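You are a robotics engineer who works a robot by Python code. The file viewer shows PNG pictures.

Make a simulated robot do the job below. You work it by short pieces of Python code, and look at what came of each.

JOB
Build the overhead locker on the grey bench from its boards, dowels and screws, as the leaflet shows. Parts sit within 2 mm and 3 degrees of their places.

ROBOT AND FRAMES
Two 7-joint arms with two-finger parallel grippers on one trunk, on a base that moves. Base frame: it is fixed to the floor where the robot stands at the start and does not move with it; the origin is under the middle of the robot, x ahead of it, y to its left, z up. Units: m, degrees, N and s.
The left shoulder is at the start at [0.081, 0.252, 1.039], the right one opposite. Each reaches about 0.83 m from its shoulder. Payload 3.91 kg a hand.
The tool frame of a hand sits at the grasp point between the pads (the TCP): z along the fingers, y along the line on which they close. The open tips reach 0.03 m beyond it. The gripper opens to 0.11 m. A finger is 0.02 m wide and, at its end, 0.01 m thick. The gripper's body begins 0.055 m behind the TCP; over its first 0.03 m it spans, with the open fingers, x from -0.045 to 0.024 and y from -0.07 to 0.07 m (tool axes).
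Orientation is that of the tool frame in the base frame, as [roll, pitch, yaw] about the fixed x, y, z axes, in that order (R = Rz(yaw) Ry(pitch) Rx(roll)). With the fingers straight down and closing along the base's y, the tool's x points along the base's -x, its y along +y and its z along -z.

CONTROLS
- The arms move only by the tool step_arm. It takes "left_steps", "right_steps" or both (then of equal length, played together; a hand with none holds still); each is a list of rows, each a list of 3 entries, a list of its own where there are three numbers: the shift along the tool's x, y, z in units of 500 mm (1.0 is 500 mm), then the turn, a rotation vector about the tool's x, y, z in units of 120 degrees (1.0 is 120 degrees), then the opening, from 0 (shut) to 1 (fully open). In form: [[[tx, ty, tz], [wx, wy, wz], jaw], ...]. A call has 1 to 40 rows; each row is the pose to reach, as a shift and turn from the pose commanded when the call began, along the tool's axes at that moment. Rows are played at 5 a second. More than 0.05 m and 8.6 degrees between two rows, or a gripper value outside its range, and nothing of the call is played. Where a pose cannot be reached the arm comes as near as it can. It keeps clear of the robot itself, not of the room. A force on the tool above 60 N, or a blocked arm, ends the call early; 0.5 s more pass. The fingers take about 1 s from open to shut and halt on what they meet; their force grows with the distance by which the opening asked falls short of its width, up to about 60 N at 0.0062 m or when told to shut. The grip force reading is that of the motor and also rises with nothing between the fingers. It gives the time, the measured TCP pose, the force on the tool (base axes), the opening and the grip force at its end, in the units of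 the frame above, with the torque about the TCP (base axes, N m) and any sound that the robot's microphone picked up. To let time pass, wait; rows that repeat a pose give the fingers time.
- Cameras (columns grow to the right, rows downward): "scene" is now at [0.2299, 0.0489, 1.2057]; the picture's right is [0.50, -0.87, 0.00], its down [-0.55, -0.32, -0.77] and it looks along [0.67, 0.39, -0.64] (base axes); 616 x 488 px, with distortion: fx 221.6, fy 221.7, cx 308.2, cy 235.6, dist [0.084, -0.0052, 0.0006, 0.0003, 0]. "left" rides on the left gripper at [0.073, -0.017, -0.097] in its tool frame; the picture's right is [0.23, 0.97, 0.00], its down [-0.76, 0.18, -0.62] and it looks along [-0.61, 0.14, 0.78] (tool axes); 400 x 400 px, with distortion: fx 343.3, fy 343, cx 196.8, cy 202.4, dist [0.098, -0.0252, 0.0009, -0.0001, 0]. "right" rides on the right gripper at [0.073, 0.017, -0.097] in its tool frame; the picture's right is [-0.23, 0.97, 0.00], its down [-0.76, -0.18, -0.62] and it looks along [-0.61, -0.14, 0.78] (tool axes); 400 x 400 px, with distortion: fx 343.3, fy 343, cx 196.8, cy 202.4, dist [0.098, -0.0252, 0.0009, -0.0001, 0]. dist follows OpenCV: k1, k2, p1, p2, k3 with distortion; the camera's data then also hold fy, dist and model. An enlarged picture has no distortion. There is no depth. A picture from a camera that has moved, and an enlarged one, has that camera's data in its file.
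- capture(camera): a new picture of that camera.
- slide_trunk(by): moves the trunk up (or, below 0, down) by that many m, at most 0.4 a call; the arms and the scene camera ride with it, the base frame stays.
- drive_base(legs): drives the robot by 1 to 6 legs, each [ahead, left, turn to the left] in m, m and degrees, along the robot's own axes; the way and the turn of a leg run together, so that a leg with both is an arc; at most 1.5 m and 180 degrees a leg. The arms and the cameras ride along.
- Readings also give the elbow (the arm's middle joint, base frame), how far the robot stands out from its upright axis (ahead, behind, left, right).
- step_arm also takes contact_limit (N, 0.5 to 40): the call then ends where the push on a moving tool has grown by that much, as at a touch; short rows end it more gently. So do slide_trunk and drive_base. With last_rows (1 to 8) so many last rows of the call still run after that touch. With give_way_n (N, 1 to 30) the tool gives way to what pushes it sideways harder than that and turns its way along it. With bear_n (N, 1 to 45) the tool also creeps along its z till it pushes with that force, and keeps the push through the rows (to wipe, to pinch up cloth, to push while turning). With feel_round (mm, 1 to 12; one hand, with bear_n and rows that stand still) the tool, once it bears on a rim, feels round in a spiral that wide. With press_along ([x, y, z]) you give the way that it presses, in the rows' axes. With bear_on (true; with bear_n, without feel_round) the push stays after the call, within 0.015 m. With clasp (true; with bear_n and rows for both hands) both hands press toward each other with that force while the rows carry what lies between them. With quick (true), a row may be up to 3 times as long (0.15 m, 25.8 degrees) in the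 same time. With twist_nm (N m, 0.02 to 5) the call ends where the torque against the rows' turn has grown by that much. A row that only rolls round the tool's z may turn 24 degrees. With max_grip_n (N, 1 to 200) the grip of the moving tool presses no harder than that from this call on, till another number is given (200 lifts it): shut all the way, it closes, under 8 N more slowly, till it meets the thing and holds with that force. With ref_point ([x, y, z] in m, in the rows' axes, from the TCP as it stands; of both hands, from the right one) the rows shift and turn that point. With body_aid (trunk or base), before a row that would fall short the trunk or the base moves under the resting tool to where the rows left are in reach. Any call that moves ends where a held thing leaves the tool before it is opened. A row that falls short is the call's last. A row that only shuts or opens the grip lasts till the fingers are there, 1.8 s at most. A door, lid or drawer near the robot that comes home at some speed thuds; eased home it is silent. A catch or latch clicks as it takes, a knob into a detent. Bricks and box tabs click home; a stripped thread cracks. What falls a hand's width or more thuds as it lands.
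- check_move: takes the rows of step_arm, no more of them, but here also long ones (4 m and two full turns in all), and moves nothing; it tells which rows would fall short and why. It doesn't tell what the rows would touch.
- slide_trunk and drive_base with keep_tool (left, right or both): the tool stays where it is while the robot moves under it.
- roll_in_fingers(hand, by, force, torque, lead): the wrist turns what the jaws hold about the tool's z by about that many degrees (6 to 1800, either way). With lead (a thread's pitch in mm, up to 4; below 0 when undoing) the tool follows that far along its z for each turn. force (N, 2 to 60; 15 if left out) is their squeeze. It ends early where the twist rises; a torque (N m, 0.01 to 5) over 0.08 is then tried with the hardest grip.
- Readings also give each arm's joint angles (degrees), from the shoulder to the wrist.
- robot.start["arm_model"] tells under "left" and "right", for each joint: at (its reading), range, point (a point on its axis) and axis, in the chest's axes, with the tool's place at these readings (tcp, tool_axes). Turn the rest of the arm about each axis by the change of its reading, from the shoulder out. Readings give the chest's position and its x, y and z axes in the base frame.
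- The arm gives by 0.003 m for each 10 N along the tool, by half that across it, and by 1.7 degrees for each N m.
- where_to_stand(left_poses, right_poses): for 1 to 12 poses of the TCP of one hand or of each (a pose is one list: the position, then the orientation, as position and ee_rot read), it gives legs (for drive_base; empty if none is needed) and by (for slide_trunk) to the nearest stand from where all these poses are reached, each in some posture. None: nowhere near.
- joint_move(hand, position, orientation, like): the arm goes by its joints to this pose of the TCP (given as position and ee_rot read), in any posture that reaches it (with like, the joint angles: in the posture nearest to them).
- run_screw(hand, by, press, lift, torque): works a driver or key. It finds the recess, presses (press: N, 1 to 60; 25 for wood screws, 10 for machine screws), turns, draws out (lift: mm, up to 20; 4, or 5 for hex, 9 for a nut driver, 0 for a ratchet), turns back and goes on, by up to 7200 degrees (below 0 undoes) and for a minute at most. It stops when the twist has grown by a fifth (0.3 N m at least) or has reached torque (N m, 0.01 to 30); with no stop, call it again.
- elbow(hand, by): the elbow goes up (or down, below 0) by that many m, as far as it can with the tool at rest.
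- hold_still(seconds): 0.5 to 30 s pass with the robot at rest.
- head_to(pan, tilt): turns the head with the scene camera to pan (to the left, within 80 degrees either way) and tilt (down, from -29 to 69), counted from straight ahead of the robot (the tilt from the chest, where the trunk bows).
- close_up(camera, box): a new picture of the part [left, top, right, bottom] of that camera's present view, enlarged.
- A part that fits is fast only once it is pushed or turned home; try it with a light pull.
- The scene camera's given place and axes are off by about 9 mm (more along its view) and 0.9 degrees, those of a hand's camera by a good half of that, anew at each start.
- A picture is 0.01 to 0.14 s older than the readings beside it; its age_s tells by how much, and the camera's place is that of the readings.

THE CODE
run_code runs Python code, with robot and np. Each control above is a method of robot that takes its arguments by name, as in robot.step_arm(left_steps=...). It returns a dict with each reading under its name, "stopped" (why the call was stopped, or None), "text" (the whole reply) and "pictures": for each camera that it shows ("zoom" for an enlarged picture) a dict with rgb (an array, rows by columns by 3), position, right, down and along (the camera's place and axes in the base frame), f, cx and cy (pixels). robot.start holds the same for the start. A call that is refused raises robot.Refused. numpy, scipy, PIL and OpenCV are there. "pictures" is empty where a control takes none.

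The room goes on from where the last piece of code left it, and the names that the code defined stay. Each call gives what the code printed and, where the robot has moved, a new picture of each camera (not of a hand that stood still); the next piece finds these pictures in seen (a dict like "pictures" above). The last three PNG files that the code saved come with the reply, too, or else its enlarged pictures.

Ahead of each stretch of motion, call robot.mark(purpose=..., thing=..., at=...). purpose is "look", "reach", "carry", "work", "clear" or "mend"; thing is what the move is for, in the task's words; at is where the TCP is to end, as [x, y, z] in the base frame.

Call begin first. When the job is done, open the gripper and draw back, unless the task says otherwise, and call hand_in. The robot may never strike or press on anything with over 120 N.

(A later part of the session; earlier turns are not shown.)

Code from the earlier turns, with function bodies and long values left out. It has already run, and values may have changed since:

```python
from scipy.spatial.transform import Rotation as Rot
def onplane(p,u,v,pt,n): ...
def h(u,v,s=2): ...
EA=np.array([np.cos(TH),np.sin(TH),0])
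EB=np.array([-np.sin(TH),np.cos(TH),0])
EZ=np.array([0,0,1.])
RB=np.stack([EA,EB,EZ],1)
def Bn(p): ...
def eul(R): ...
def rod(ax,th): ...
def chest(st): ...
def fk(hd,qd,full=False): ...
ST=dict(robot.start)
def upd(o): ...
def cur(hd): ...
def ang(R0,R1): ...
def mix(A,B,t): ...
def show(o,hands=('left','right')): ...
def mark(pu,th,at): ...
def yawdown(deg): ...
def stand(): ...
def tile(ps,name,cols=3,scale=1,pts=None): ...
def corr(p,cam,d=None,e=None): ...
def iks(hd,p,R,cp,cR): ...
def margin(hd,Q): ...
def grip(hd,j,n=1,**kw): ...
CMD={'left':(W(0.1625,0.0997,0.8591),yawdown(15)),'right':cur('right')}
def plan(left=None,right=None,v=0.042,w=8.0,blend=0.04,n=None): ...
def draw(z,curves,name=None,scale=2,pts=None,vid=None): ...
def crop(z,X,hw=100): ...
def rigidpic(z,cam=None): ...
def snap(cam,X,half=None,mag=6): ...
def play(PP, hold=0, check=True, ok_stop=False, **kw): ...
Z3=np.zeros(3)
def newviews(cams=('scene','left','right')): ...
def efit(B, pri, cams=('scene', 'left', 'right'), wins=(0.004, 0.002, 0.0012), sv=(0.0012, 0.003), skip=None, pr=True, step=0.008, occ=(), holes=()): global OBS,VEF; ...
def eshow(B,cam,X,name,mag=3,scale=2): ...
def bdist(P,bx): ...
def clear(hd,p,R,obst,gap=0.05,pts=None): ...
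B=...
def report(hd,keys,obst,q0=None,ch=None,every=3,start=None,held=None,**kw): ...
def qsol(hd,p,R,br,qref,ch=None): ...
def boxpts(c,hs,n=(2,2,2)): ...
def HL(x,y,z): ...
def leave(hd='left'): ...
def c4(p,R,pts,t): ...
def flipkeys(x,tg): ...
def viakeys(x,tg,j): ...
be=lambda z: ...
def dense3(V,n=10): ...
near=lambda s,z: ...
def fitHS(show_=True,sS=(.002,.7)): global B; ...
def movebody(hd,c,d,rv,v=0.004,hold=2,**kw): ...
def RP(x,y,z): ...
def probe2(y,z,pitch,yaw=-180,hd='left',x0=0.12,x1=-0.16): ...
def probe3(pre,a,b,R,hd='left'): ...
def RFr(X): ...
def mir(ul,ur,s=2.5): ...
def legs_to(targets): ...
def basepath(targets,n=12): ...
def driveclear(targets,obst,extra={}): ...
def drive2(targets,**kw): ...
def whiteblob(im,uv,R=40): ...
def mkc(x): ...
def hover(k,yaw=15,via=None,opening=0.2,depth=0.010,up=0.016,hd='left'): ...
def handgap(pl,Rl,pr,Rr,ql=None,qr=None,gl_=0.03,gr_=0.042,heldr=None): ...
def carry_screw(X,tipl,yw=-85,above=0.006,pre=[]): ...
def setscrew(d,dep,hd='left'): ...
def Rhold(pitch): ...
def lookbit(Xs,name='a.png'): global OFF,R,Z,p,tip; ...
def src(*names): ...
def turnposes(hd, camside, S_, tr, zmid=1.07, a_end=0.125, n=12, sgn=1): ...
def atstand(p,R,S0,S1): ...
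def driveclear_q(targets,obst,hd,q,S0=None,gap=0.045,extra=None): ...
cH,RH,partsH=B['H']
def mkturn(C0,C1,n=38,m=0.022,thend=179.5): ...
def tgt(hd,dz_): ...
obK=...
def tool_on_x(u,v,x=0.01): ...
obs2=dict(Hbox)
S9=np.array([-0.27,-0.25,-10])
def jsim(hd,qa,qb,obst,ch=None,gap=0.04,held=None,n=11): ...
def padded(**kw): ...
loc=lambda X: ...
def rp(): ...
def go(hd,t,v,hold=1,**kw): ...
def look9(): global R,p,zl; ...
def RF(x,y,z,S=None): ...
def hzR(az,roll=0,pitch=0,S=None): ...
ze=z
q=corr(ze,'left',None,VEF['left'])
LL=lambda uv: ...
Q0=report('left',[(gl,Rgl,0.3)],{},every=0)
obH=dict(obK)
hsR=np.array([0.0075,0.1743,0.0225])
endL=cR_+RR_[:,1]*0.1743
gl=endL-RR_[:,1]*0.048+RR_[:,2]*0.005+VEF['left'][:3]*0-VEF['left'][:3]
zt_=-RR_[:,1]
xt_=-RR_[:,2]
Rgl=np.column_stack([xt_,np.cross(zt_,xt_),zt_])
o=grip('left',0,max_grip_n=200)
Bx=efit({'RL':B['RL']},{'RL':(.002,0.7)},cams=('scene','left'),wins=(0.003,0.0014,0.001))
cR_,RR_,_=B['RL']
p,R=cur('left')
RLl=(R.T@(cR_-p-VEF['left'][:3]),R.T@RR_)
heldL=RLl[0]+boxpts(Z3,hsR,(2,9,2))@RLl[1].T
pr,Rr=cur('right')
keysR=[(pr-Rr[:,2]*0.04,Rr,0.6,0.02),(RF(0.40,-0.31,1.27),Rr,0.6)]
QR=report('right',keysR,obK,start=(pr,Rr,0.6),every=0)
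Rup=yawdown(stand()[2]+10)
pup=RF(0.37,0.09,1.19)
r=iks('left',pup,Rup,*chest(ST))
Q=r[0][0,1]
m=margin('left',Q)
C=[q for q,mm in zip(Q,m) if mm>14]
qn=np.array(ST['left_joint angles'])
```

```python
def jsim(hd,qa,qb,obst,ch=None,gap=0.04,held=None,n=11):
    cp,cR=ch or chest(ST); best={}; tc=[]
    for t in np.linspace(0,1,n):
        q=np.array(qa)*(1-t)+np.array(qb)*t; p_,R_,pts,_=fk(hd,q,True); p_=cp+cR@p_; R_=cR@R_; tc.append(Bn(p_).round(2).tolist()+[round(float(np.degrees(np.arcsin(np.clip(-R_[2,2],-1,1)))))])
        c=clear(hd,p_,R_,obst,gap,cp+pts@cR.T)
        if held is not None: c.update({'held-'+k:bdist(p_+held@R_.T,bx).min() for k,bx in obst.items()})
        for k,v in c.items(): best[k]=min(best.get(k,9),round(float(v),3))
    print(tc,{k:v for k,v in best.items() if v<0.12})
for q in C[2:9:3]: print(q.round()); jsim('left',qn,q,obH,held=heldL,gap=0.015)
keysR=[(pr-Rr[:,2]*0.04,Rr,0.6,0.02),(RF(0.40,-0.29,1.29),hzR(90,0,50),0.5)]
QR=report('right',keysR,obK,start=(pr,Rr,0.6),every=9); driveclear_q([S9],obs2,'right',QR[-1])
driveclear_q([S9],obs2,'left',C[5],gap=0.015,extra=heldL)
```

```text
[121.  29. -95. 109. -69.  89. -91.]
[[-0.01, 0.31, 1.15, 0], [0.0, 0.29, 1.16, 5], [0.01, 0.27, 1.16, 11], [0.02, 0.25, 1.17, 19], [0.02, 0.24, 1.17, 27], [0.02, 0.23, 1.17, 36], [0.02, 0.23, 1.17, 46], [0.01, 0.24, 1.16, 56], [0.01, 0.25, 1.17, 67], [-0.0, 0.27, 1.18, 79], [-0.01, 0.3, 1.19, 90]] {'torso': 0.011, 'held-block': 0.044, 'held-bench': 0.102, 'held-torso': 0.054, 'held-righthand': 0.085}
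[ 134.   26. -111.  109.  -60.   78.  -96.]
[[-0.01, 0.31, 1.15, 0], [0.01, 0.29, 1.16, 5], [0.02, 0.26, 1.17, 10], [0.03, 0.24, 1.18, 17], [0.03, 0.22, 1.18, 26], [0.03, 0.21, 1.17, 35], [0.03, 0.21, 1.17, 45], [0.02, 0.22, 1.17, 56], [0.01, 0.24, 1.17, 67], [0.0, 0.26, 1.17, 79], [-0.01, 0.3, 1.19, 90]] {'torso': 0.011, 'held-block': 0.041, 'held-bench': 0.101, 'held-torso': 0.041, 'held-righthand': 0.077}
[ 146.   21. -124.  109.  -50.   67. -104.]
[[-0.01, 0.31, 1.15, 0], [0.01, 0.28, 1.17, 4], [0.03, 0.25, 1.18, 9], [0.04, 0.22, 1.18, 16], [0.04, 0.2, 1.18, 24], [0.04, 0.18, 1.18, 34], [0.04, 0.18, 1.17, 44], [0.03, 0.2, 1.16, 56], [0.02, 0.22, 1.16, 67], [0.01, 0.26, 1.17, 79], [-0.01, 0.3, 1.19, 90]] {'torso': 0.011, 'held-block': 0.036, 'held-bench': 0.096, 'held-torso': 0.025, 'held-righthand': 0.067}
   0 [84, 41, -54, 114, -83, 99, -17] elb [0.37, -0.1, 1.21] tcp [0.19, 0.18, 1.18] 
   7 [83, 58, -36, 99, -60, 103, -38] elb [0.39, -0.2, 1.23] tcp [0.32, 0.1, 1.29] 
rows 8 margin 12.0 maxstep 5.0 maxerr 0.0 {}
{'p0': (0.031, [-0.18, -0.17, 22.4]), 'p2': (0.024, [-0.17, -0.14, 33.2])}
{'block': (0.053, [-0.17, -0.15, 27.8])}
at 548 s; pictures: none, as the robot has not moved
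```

```python
keysR=[(pr-Rr[:,2]*0.04,Rr,0.6,0.02),(RF(0.41,-0.27,1.35),hzR(90,0,45),0.5)]
QR=report('right',keysR,obK,start=(pr,Rr,0.6),every=9); driveclear_q([S9],obs2,'right',QR[-1])
mark('clear','rail (right hand lets go)',keysR[-1][0])
o=grip('right',0.6); o=play(plan(right=keysR))
pup=RF(0.385,0.09,1.19); qup=qsol('left',pup,Rup,1,C[2]); obH['righthand']=(RF(0.41,-0.36,1.44),RB@rod(EZ,np.radians(stand()[2])),np.array([0.08,0.12,0.12]))
jsim('left',ST['left_joint angles'],qup,obH,held=heldL,gap=0.015)
mark('carry','rail',HL(0.0725,0.123,0.025))
o=upd(robot.joint_move(hand='left',position=[float(x) for x in pup],orientation=[float(x) for x in eul(Rup)],like=[float(x) for x in qup])); show(o,('left',)); assert not o['stopped']; CMD['left']=(pup,Rup)
p,R=cur('left'); driveclear([S9],obs2,{'rail':p+heldL@R.T})
```

```text
0 [84, 41, -54, 114, -83, 99, -17] elb [0.37, -0.1, 1.21] tcp [0.19, 0.18, 1.18] 
   7 [91, 51, -35, 92, -59, 105, -33] elb [0.39, -0.16, 1.25] tcp [0.31, 0.12, 1.35] 
rows 8 margin 10.0 maxstep 6.0 maxerr 0.0 {}
{'p0': (0.042, [-0.18, -0.17, 22.4]), 'p2': (0.041, [-0.17, -0.14, 33.2])}
t 548.6 stopped: None
right B [0.1856 0.1799 1.1703] rpyB [179.8 -20.  144.6] F [ 0.3 -0.2 -0.6] T [ 0.02  0.02 -0.01] gap 0.066 gf 0.0 q [83.7, 40.7, -54.4, 114.7, -83.5, 99.0, -16.8] elb [ 0.37  -0.094  1.204]
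right joints allow a turn about the tool's z of: [190.0, -150.0]|stops so far: 1, the hardest at 118 N
t 550.7 stopped: None
right B [0.3035 0.1193 1.3525] rpyB [179.8 -44.8 144.9] F [-0.1 -0.   1.4] T [0.01 0.06 0.03] gap 0.055 gf 0.1 q [92.9, 52.5, -37.7, 92.3, -57.2, 104.0, -33.2] elb [ 0.391 -0.165  1.258]
right joints allow a turn about the tool's z of: [220.0, -140.0]|stops so far: 1, the hardest at 118 N
 err mm [-2.1 -2.1  2.5] deg [ 0.   -0.25 -0.04]
[[-0.01, 0.32, 1.15, 1], [0.0, 0.29, 1.16, 6], [0.01, 0.27, 1.16, 12], [0.02, 0.26, 1.16, 19], [0.02, 0.25, 1.16, 27], [0.02, 0.24, 1.16, 36], [0.02, 0.24, 1.16, 46], [0.02, 0.25, 1.16, 57], [0.01, 0.26, 1.17, 67], [0.01, 0.28, 1.17, 79], [-0.0, 0.31, 1.19, 90]] {'torso': 0.012, 'held-block': 0.045, 'held-bench': 0.101, 'held-torso': 0.067}
t 555.5 stopped: None
left B [-0.0029  0.3079  1.1897] rpyB [-179.8    0.1 -115.2] F [ 0.  -0.6 -1.7] T [-0.02  0.02  0.02] gap 0.0158 gf 59.8 q [118.4, 28.3, -92.7, 106.4, -70.9, 91.5, -92.3] elb [-0.299  0.4    1.363]
stops so far: 1, the hardest at 118 N
{('body', 'p0'): (0.063, [-0.21, -0.2, 11.6]), ('body', 'bench'): (0.036, [-0.15, -0.08, 49.4]), ('right', 'p0'): (0.045, [-0.17, -0.14, 33.2]), ('right', 'p2'): (0.048, [-0.17, -0.14, 33.2]), ('rail', 'block'): (0.052, [-0.15, -0.1, 44.0])}
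at 556 s; pictures: scene, right, left
```

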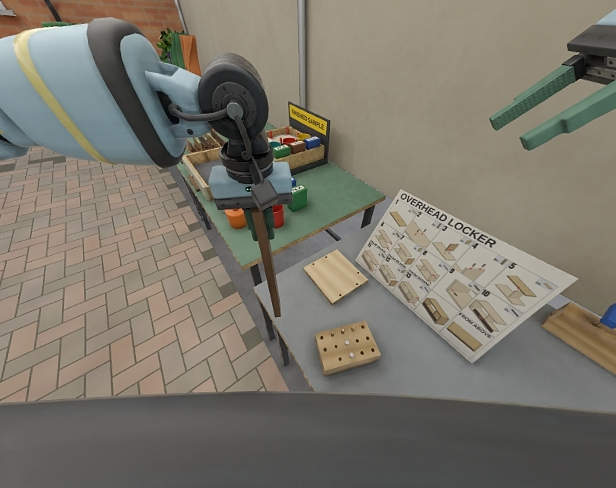

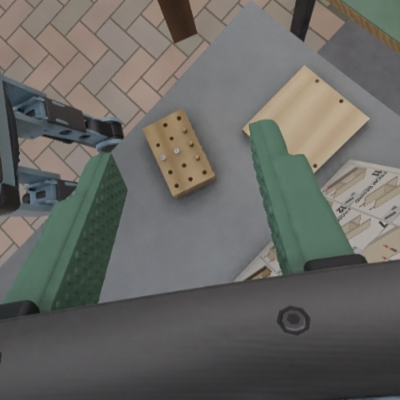

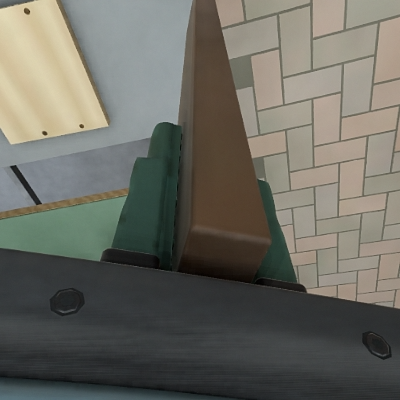

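```python
o=drive2([S9]); o=upd(robot.head_to(pan=0,tilt=55)); Sx=stand()
def fitHR(sR=(.002,.5),cams=('scene','left','right'),sH=([.0015,.0015,.0005],[.1,.1,.3]),wins=(0.003,0.0016,0.001),pics=True,Xv=None):
    p,R=cur('left'); newviews()
    Bx=efit({'H':B['H'],'RL':(p+R@RLl[0],R@RLl[1],[(Z3,hsR)])},{'H':sH,'RL':sR},cams=cams,wins=wins); B.update(Bx)
    c,R_,_=B['RL']; lo=c-R_[:,1]*0.1743+R_[:,2]*0.0025; hi=c+R_[:,1]*0.1743+R_[:,2]*0.0025
    print('holes local: low',loc(lo),'high',loc(hi),'turn to go',(np.degrees(Rot.from_matrix(B['H'][1]@R_.T).as_rotvec())@RB).round(2))
    if pics: eshow(Bx,'scene',(c if Xv is None else Xv),'a.png',2.2,2); tile([eshow(Bx,c_,None,None,1,2) for c_ in('left','right')],'b.png',2)
    return lo,hi
lo,hi=fitHR()
```

```text
legs [[-0.193, -0.14, -64.8]] None
stand [ -0.2744  -0.254  -10.    ] trunk [-0.509, 0.005] chestB [-0.2869 -0.2501  1.2592] pitch 8.2 out [0.465, 0.28, 0.443, 0.585] head [0.0, 44.9]
H moved [-0.2  1.4  0.1] [-0.02  0.05 -0.36] -> [ 0.052  -0.4424  0.9689] [90.    0.06 88.51] sd [0.73 0.71 0.41]
RL moved [ 1.8  1.5 -0.8] [ 0.18 -0.21 -0.22] -> [ 0.1157 -0.2334  1.0667] [89.9   0.16 89.69] sd [0.77 0.69 0.65]
n {'scene': 330, 'left': 92, 'right': 162} med res mm 0.122 grow -0.18 {'scene': ([-0.8, -0.9, 0.0], [0.01, -0.03, -0.02]), 'left': ([-0.1, -0.1, 0.0], [0.03, 0.01, 0.1]), 'right': ([0.4, -0.3, -0.3], [-0.23, -0.07, -0.06])}
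holes local: low [210.26 -76.29  61.14] high [210.89 272.31  60.5 ] turn to go [ 0.11  0.1  -1.18]
at 560 s; pictures: scene, right, left, a.png, b.png
```

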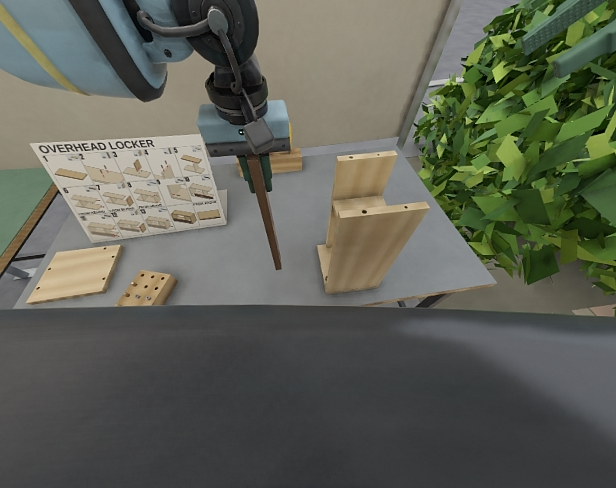

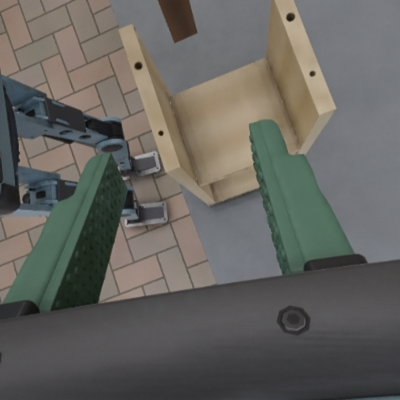

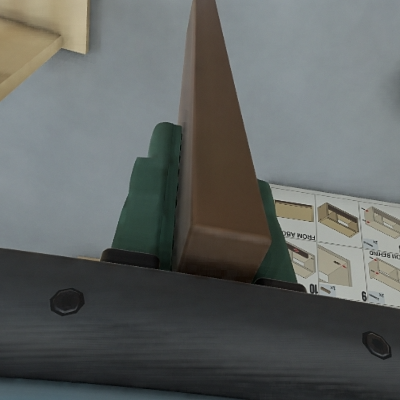

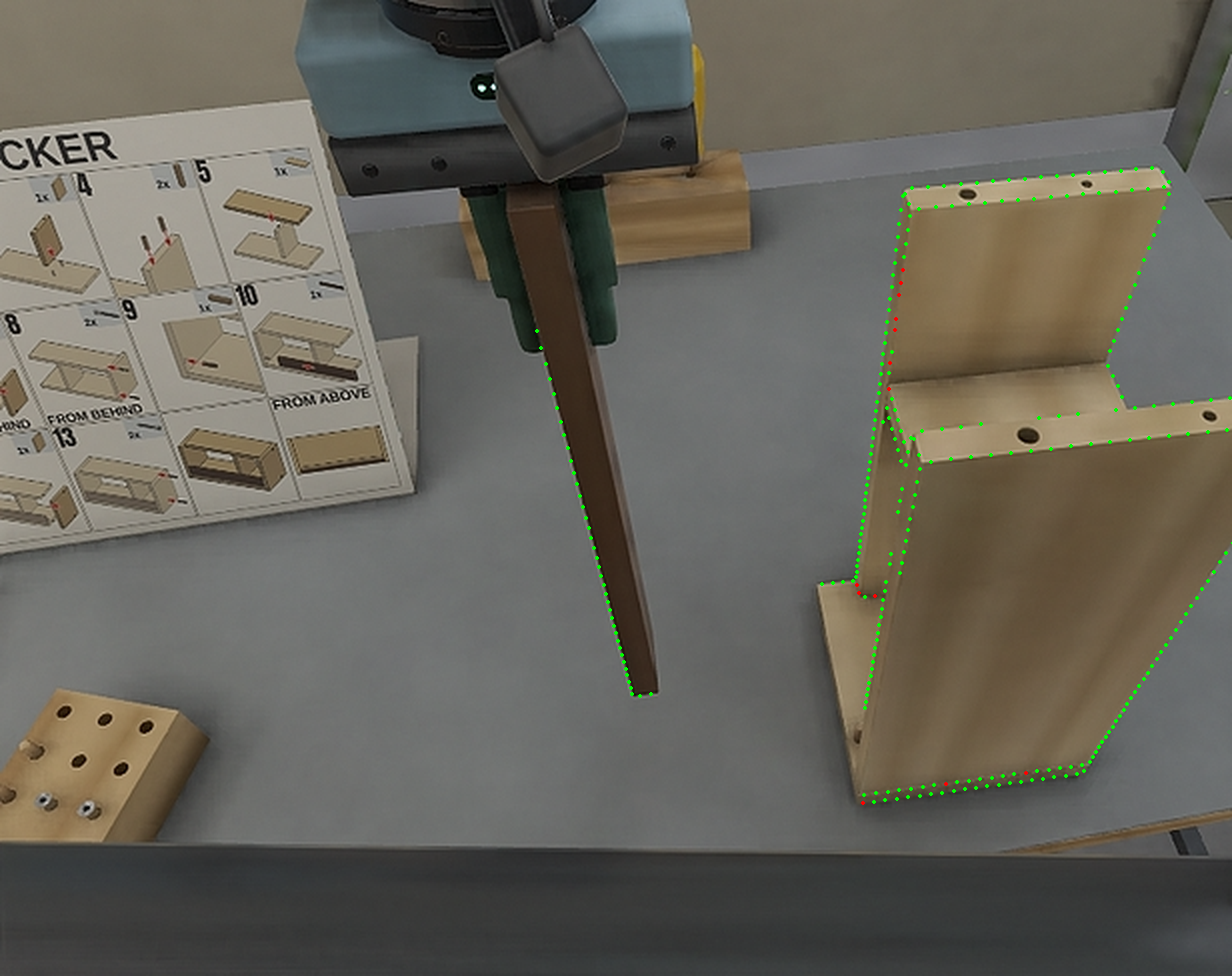

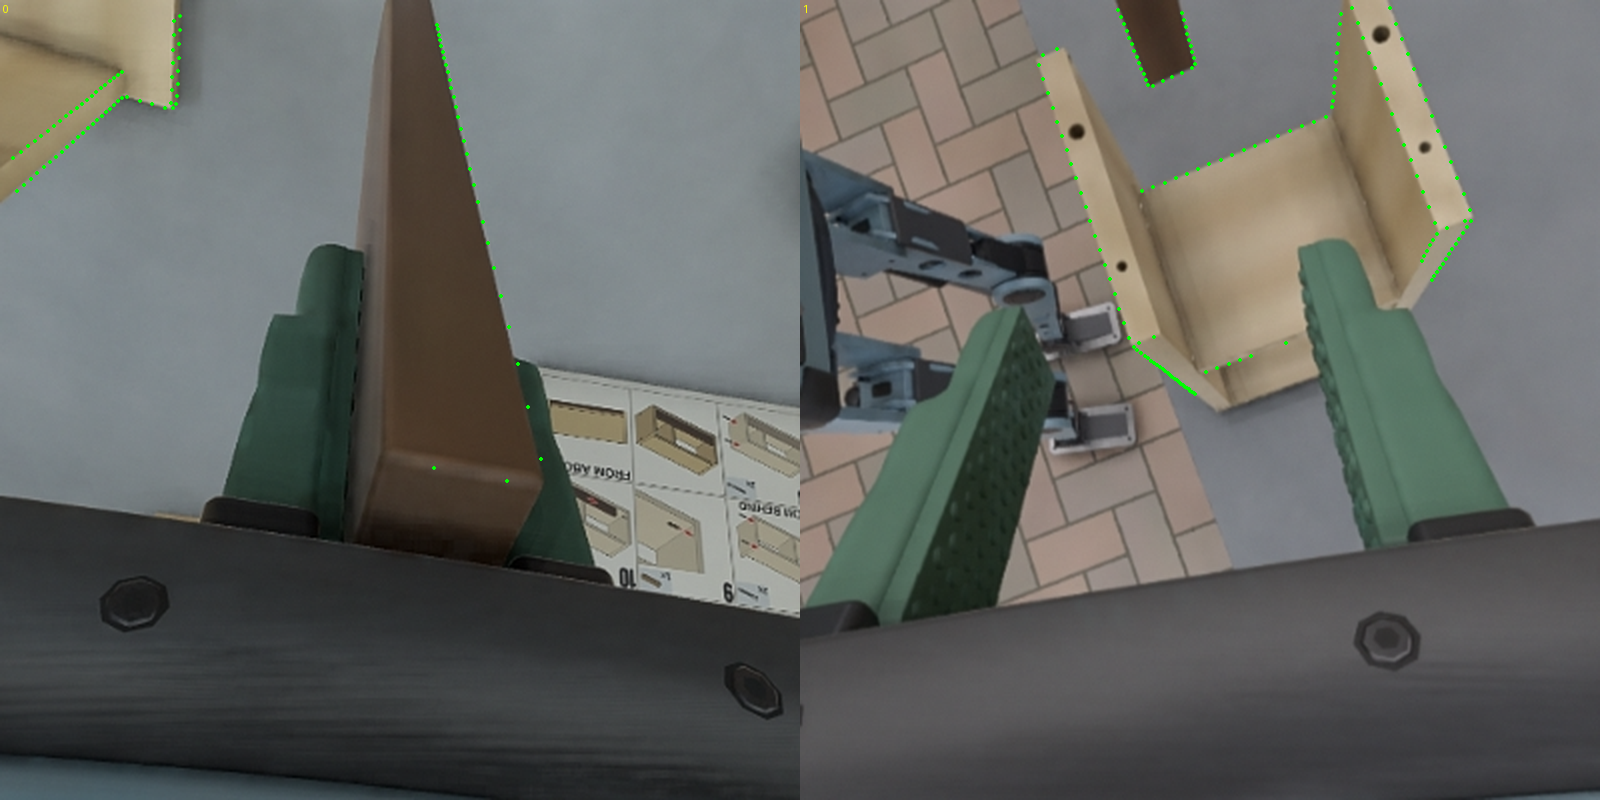

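```python
cH,RH,_=B['H']; p,R=cur('left'); c,R_,_=B['RL']; RLl=(R.T@(c-p),R.T@R_)
def railpose(x,y,z):
    Rn=B['H'][1]@RLl[1].T; return (HL(x,y,z)-Rn@RLl[0],Rn)
Hbox={('p%d'%i):(cH+RH@c_,RH,h_) for i,(c_,h_) in enumerate(partsH)}; obs2.update(Hbox)
k1=railpose(0.105,0.04,0.042); k2=railpose(0.0725,0.0265,0.0335)
keys=[k1+(0,0.02),k2+(0,)]; Q=report('left',keys,obs2,held=heldL,every=2)
print('handgap',handgap(k2[0],k2[1],*cur('right'),Q[-1],ST['right_joint angles']))
PP=plan(left=keys,v=0.025); P=PP['left']; PP['left']=P[:-1]+[mix(P[-2],P[-1],0.6),mix(P[-2],P[-1],0.9),P[-1]]
o=play(PP,hold=1); lo,hi=fitHR(Xv=HL(0.07,-0.02,0.03))
```

```text
0 [118, 27, -93, 106, -71, 91, -92] elb [0.09, 0.07, 1.36] tcp [0.12, -0.24, 1.19] 
   2 [116, 20, -94, 102, -73, 88, -89] elb [0.1, 0.02, 1.35] tcp [0.11, -0.29, 1.16] 
   4 [113, 9, -96, 96, -76, 85, -86] elb [0.1, -0.04, 1.34] tcp [0.1, -0.35, 1.13] 
   6 [112, 5, -96, 92, -77, 84, -85] elb [0.1, -0.06, 1.33] tcp [0.09, -0.37, 1.12] 
rows 7 margin 24.0 maxstep 5.0 maxerr 0.0 {'p0': (0.021, 6), 'held-p0': (0.001, 6), 'held-p1': (0.019, 6), 'held-p3': (0.027, 6), 'held-bench': (0.043, 6)}
handgap 0.135
t 562.5 stopped: None
left B [ 0.0931 -0.3734  1.117 ] rpyB [180.    0.  178.7] F [-0.1 -0.3 -1.8] T [-0.   -0.02  0.04] gap 0.0158 gf 60.3 q [111.6, 4.9, -96.1, 92.2, -76.8, 84.7, -85.1] elb [ 0.098 -0.065  1.331]
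left joints allow a turn about the tool's z of: [80.0, -280.0]|stops so far: 1, the hardest at 118 N
 err mm [-0.7 -2.  -2.1] deg [ 0.09 -0.1   0.18]
H moved [ 0.   0.1 -0.1] [ 0.   -0.01 -0.05] -> [ 0.052  -0.4423  0.9688] [90.    0.06 88.46] sd [0.71 0.7  0.42]
RL moved [-1.1  0.5  1.1] [-0.04  0.2  -0.27] -> [ 0.0859 -0.3721  0.9943] [90.1   0.   88.42] sd [0.72 0.71 0.68]
n {'scene': 179, 'left': 29, 'right': 133} med res mm 0.102 grow -0.14 {'scene': ([-0.2, -1.1, -0.1], [0.05, 0.01, -0.04]), 'left': ([0.0, 1.2, 0.5], [0.01, -0.04, 0.01]), 'right': ([0.5, -0.3, -0.4], [-0.24, -0.05, -0.06])}
holes local: low [  71.24 -148.75   34.16] high [ 70.93 199.85  34.78] turn to go [-0.05 -0.1   0.04]
at 563 s; pictures: scene, left, a.png, b.png
```

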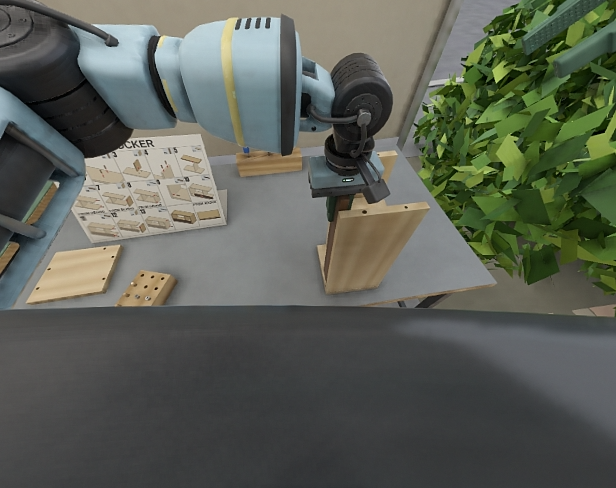

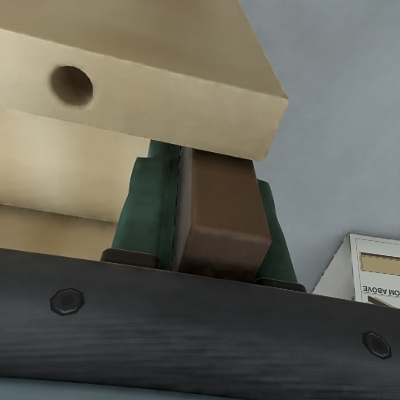

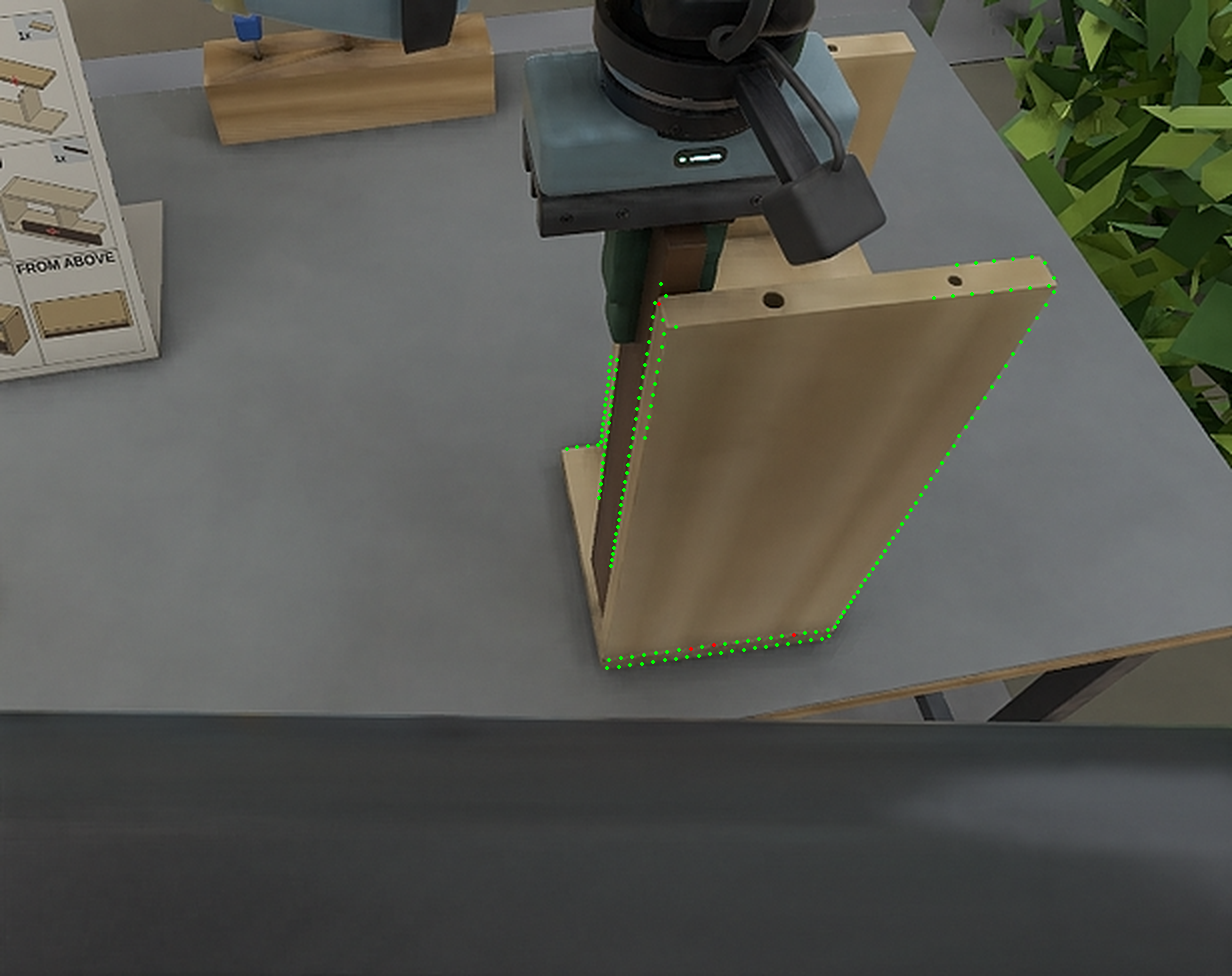

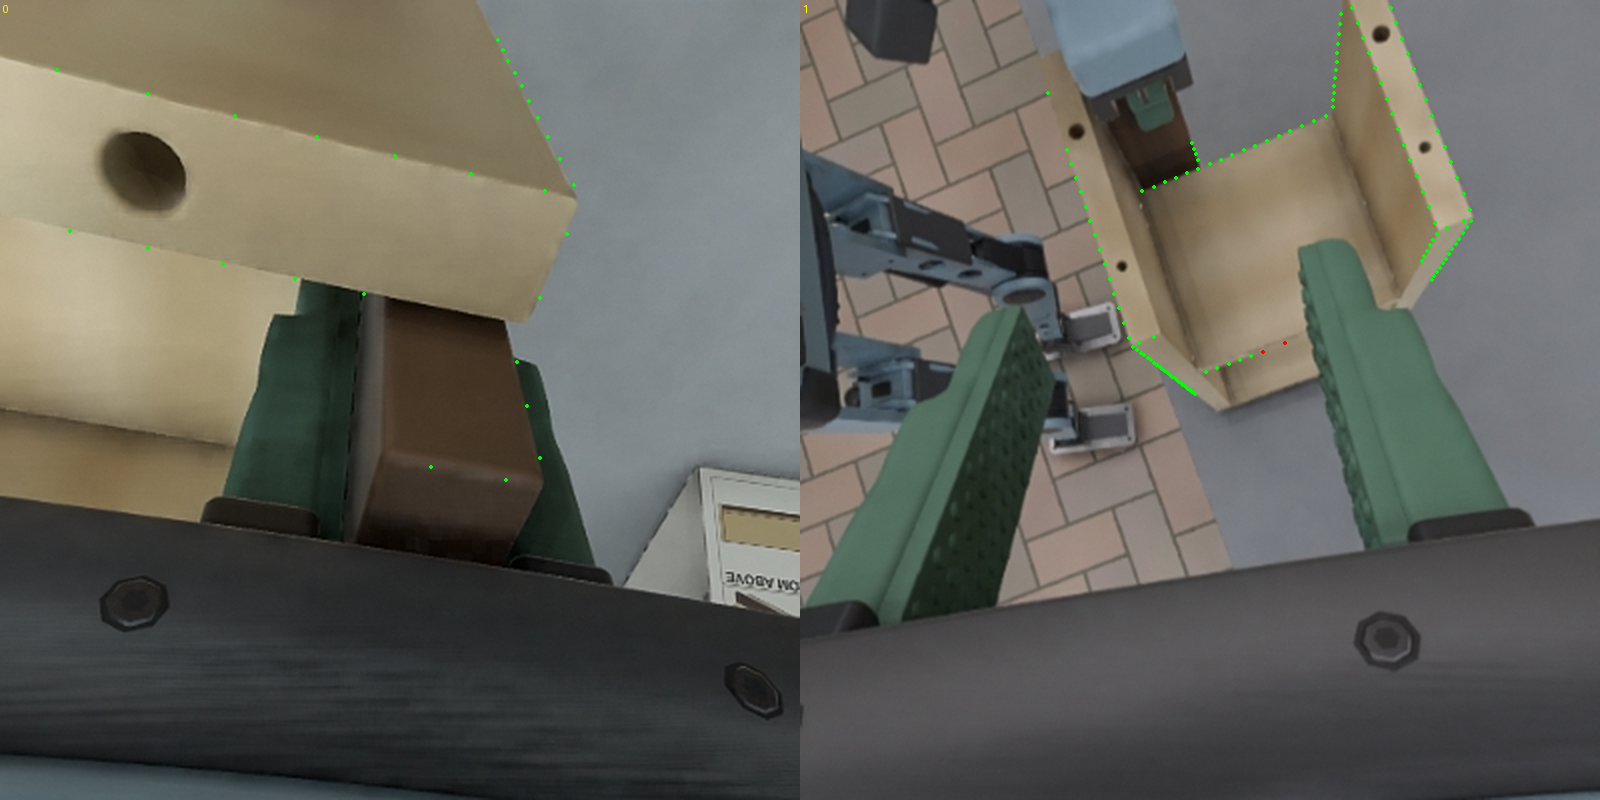

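```python
p,R=cur('left'); c,R_,_=B['RL']; RLl=(R.T@(c-p),R.T@R_)
mark('work','press the rail onto its dowel',p-EZ*0.0255)
d=HL(0.0727,-0.1743+0.0215,0.033)-lo; print((d@RB*1e3).round(1))
go('left',CMD['left'][0]+d,0.003,hold=2); show(ST|{'text':'','stopped':None},('left',)); lo,hi=fitHR(sR=(.001,.2),pics=False)
```

```text
[-1.1  1.5 -4. ]
t 563.4 stopped: None
left B [ 0.0904 -0.37    1.1153] rpyB [180.    0.  178.7] F [ 0.8  0.8 -1.4] T [ 0.01 -0.01  0.  ] gap 0.0158 gf 60.5 q [111.4, 5.2, -96.3, 93.0, -77.1, 84.3, -84.6] elb [ 0.096 -0.062  1.328]

H moved [-0.5  1.   0.1] [0.02 0.01 0.01] -> [ 0.0515 -0.4414  0.969 ] [90.01  0.03 88.47] sd [0.62 0.6  0.41]
RL moved [ 0.3 -0.6 -0.5] [ 0.04 -0.04 -0.03] -> [ 0.0834 -0.3694  0.9921] [90.06 -0.03 88.4 ] sd [0.61 0.6  0.56]
n {'scene': 131, 'left': 31, 'right': 135} med res mm 0.079 grow -0.1 {'scene': ([-0.6, -0.6, 0.2], [0.08, 0.03, -0.02]), 'left': ([0.2, 0.5, -0.0], [-0.01, -0.03, -0.01]), 'right': ([0.3, 0.3, -0.3], [-0.19, -0.0, -0.04])}
holes local: low [  73.   -151.08   32.35] high [ 72.58 197.52  32.68] turn to go [-0.07 -0.05  0.08]
at 563 s; pictures: scene, left, 1797_zoom.png, 1798_zoom.png, 1799_zoom.png
```

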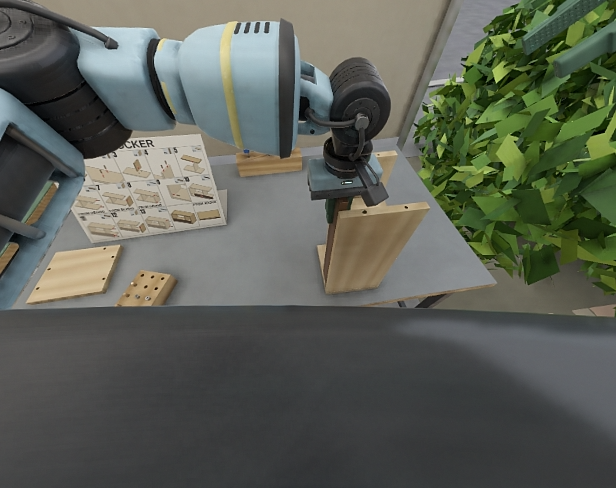

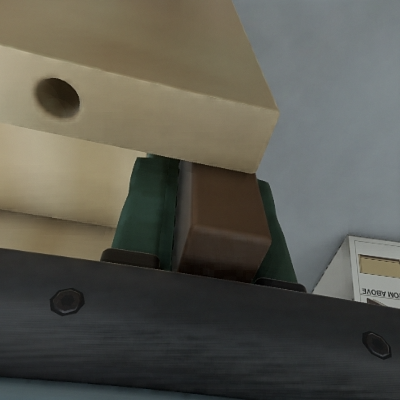

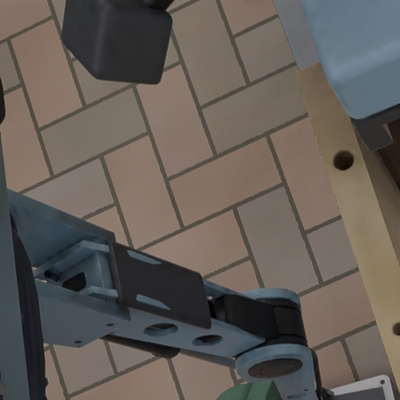

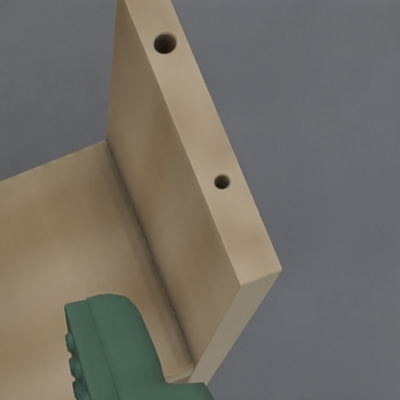

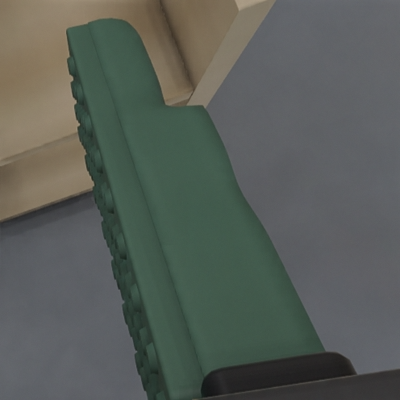

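```python
p_ref=cur('left')[0].copy(); gap0=loc(lo)[1]/1e3+0.1743
def rr():
    F=np.array(ST['left_contact_force']); e=cur('left')[0]-p_ref; print('  gap (no slip) %.1f'%((gap0+e[2])*1e3),'lat',((e*[1,1,0])@RB*1e3).round(1),'F',(F@RB).round(1),'T',(np.array(ST['left_torque'])@RB).round(2),'jaw',ST['left_finger_gap']); return gap0+e[2],F,e*[1,1,0]
go('left',CMD['left'][0]-EZ*0.010+EA*0.0005-EB*0.0004,0.003); g_,F,e=rr()
```

```text
gap (no slip) 16.9 lat [ 1.  -0.3  0. ] F [-0.1 -0.5  4.3] T [-0.05  0.15 -0.04] jaw 0.0158
at 565 s; pictures: scene, left
```

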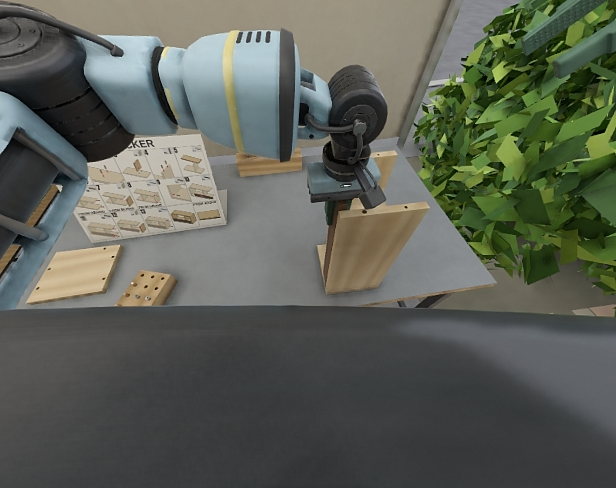

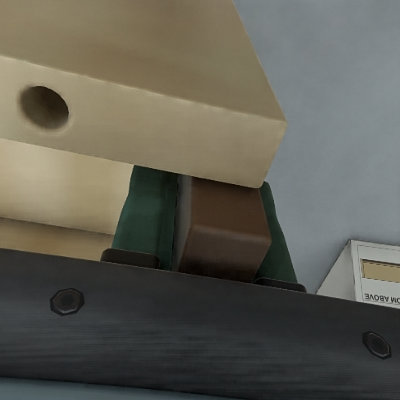

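```python
go('left',CMD['left'][0]-EZ*0.019,0.005); g_,F,e=rr()
assert g_<0.012 and np.linalg.norm(F[:2])<8
go('left',CMD['left'][0]+F*[1,1,0]*0.0002-EZ*min(0.016,g_+(44-F[2])*0.00045),0.004); g_,F,e=rr()
```

```text
gap (no slip) 6.5 lat [-0.3 -1.8  0. ] F [ 0.4  0.5 27.8] T [ 0.26  0.2  -0.02] jaw 0.0158
  gap (no slip) -0.9 lat [ 2.3 -0.5  0. ] F [-0.6  2.8 45.2] T [ 0.47  0.2  -0.05] jaw 0.0159
at 568 s; pictures: scene, left
```

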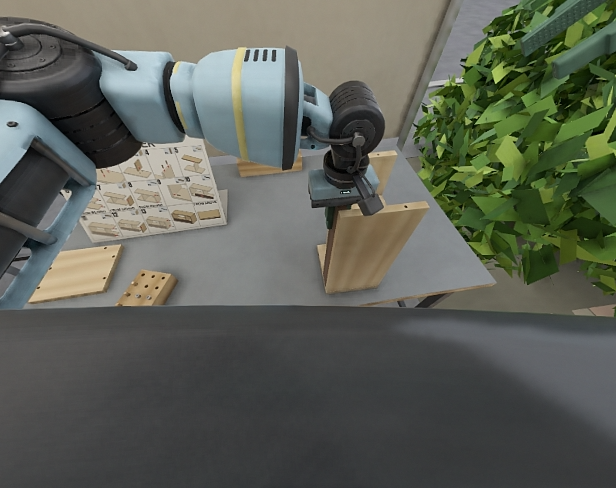

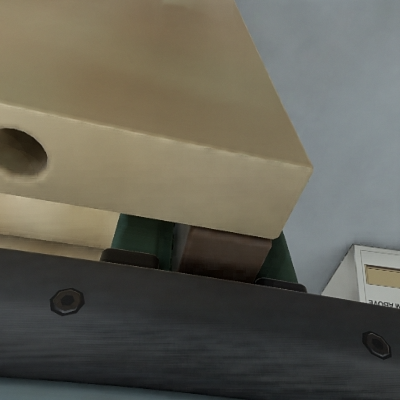

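```python
go('left',CMD['left'][0]+F*[1,1,0]*0.0002-EA*0.0008-EZ*0.003,0.003); g_,F,e=rr()
newviews(('left','scene'))
z1_=rigidpic(snap('left',HL(0.073,0.1743,0.008),mag=2.5),'left'); z1_['rgb']=np.clip(z1_['rgb']*1.5,0,255).astype(np.uint8)
z2_=crop(snap('scene',HL(0.08,-0.17,0.035),mag=6),HL(0.08,-0.17,0.035),80); z2_['rgb']=np.clip(z2_['rgb']*1.5,0,255).astype(np.uint8)
edge_=np.array([HL(0.08,-0.1743,0.008),HL(0.08,-0.1743,0.053),HL(0.08,-0.16,0.053)])
tile([draw(z1_,[],None,2),draw(z2_,[edge_],None,5)],'a.png',2)
```

```text
gap (no slip) -1.9 lat [ 1.6 -0.5  0. ] F [-0.1  3.1 44.9] T [ 0.44  0.09 -0.07] jaw 0.0154
at 569 s; pictures: scene, a.png
```

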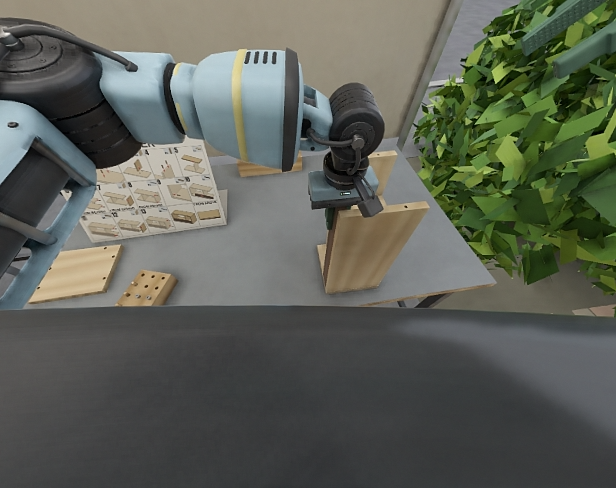

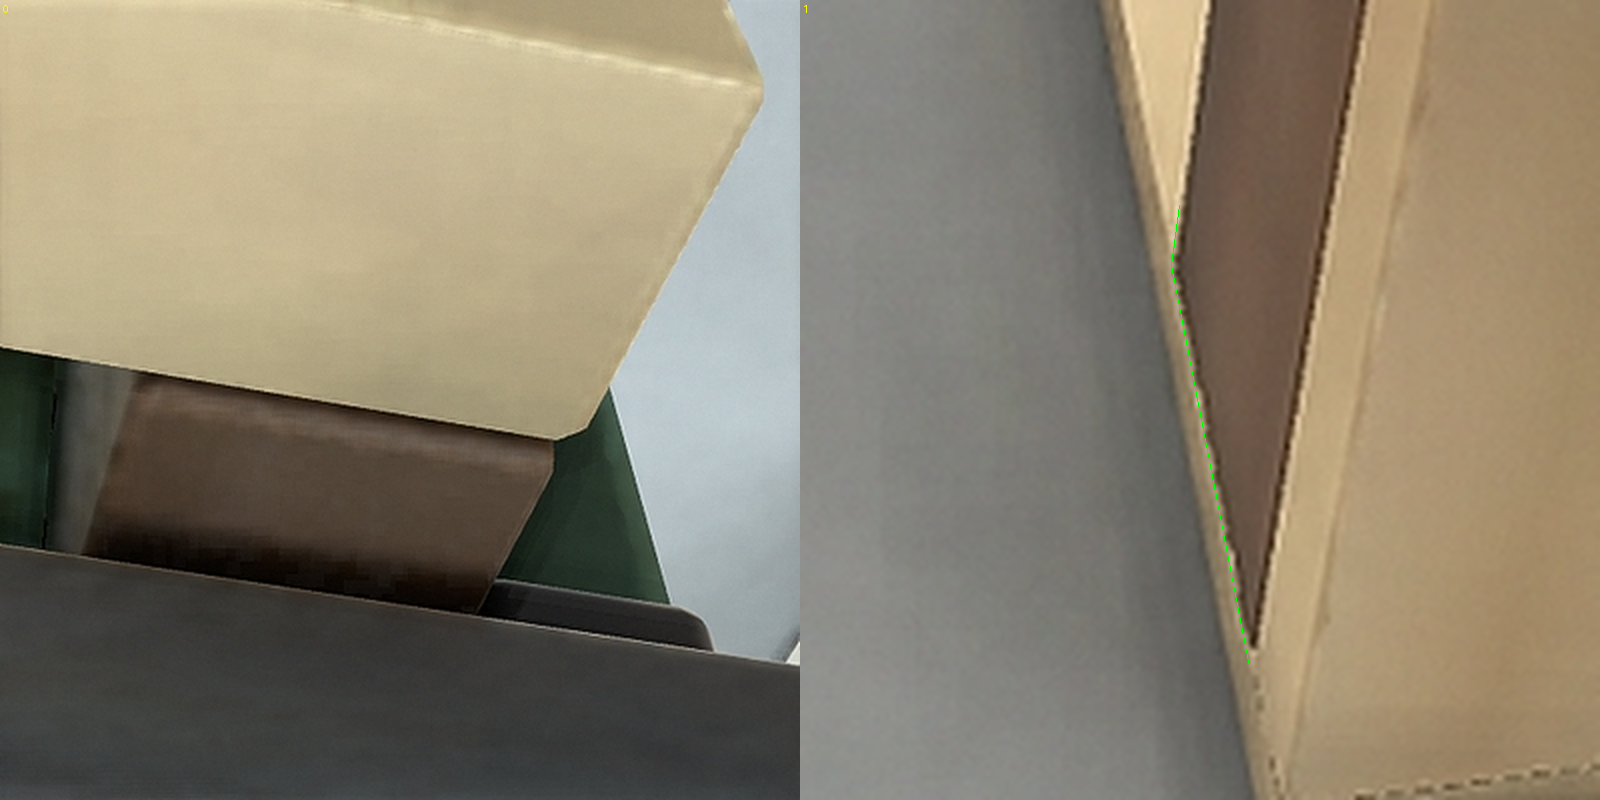

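```python
go('left',CMD['left'][0]+EB*0.0005-EZ*0.004,0.003); g_,F,e=rr()
newviews(('left',)); z1b=rigidpic(snap('left',cur('left')[0]+cur('left')[1]@np.array([0.03,0,-0.05]),mag=2.5),'left'); z1b['rgb']=np.clip(z1b['rgb']*1.5,0,255).astype(np.uint8)
tile([draw(z1_,[],None,2),draw(z1b,[],None,2)],'a.png',2)
```

```text
gap (no slip) -3.2 lat [ 0.5 -1.6  0. ] F [ 0.8  2.8 49.8] T [ 0.46  0.1  -0.07] jaw 0.0156
at 570 s; pictures: scene, a.png
```

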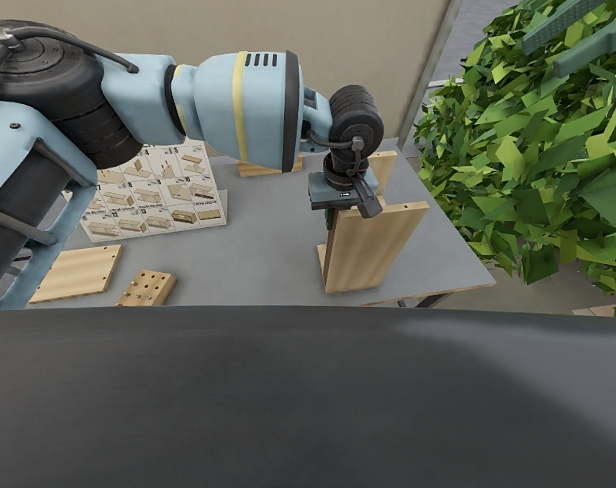

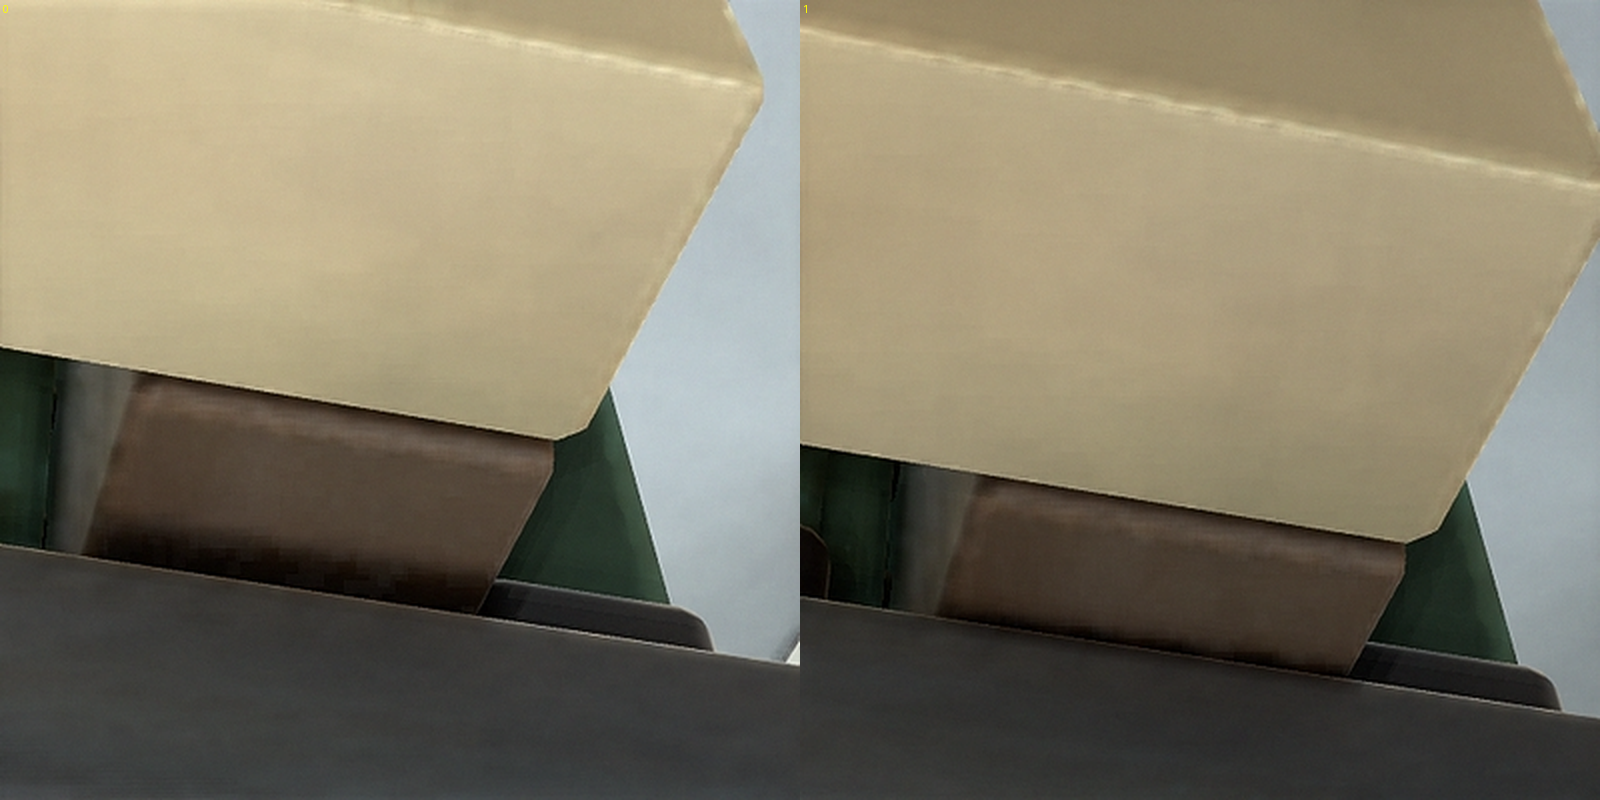

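```python
go('left',np.r_[(CMD['left'][0]*0.5+cur('left')[0]*0.5)[:2],cur('left')[0][2]+0.0035],0.006); g_,F,e=rr()
```

```text
gap (no slip) -2.3 lat [-0.4 -2.   0. ] F [ -0.3  -0.3 -11.9] T [ 0.22 -0.07 -0.08] jaw 0.0156
at 571 s; pictures: scene
```

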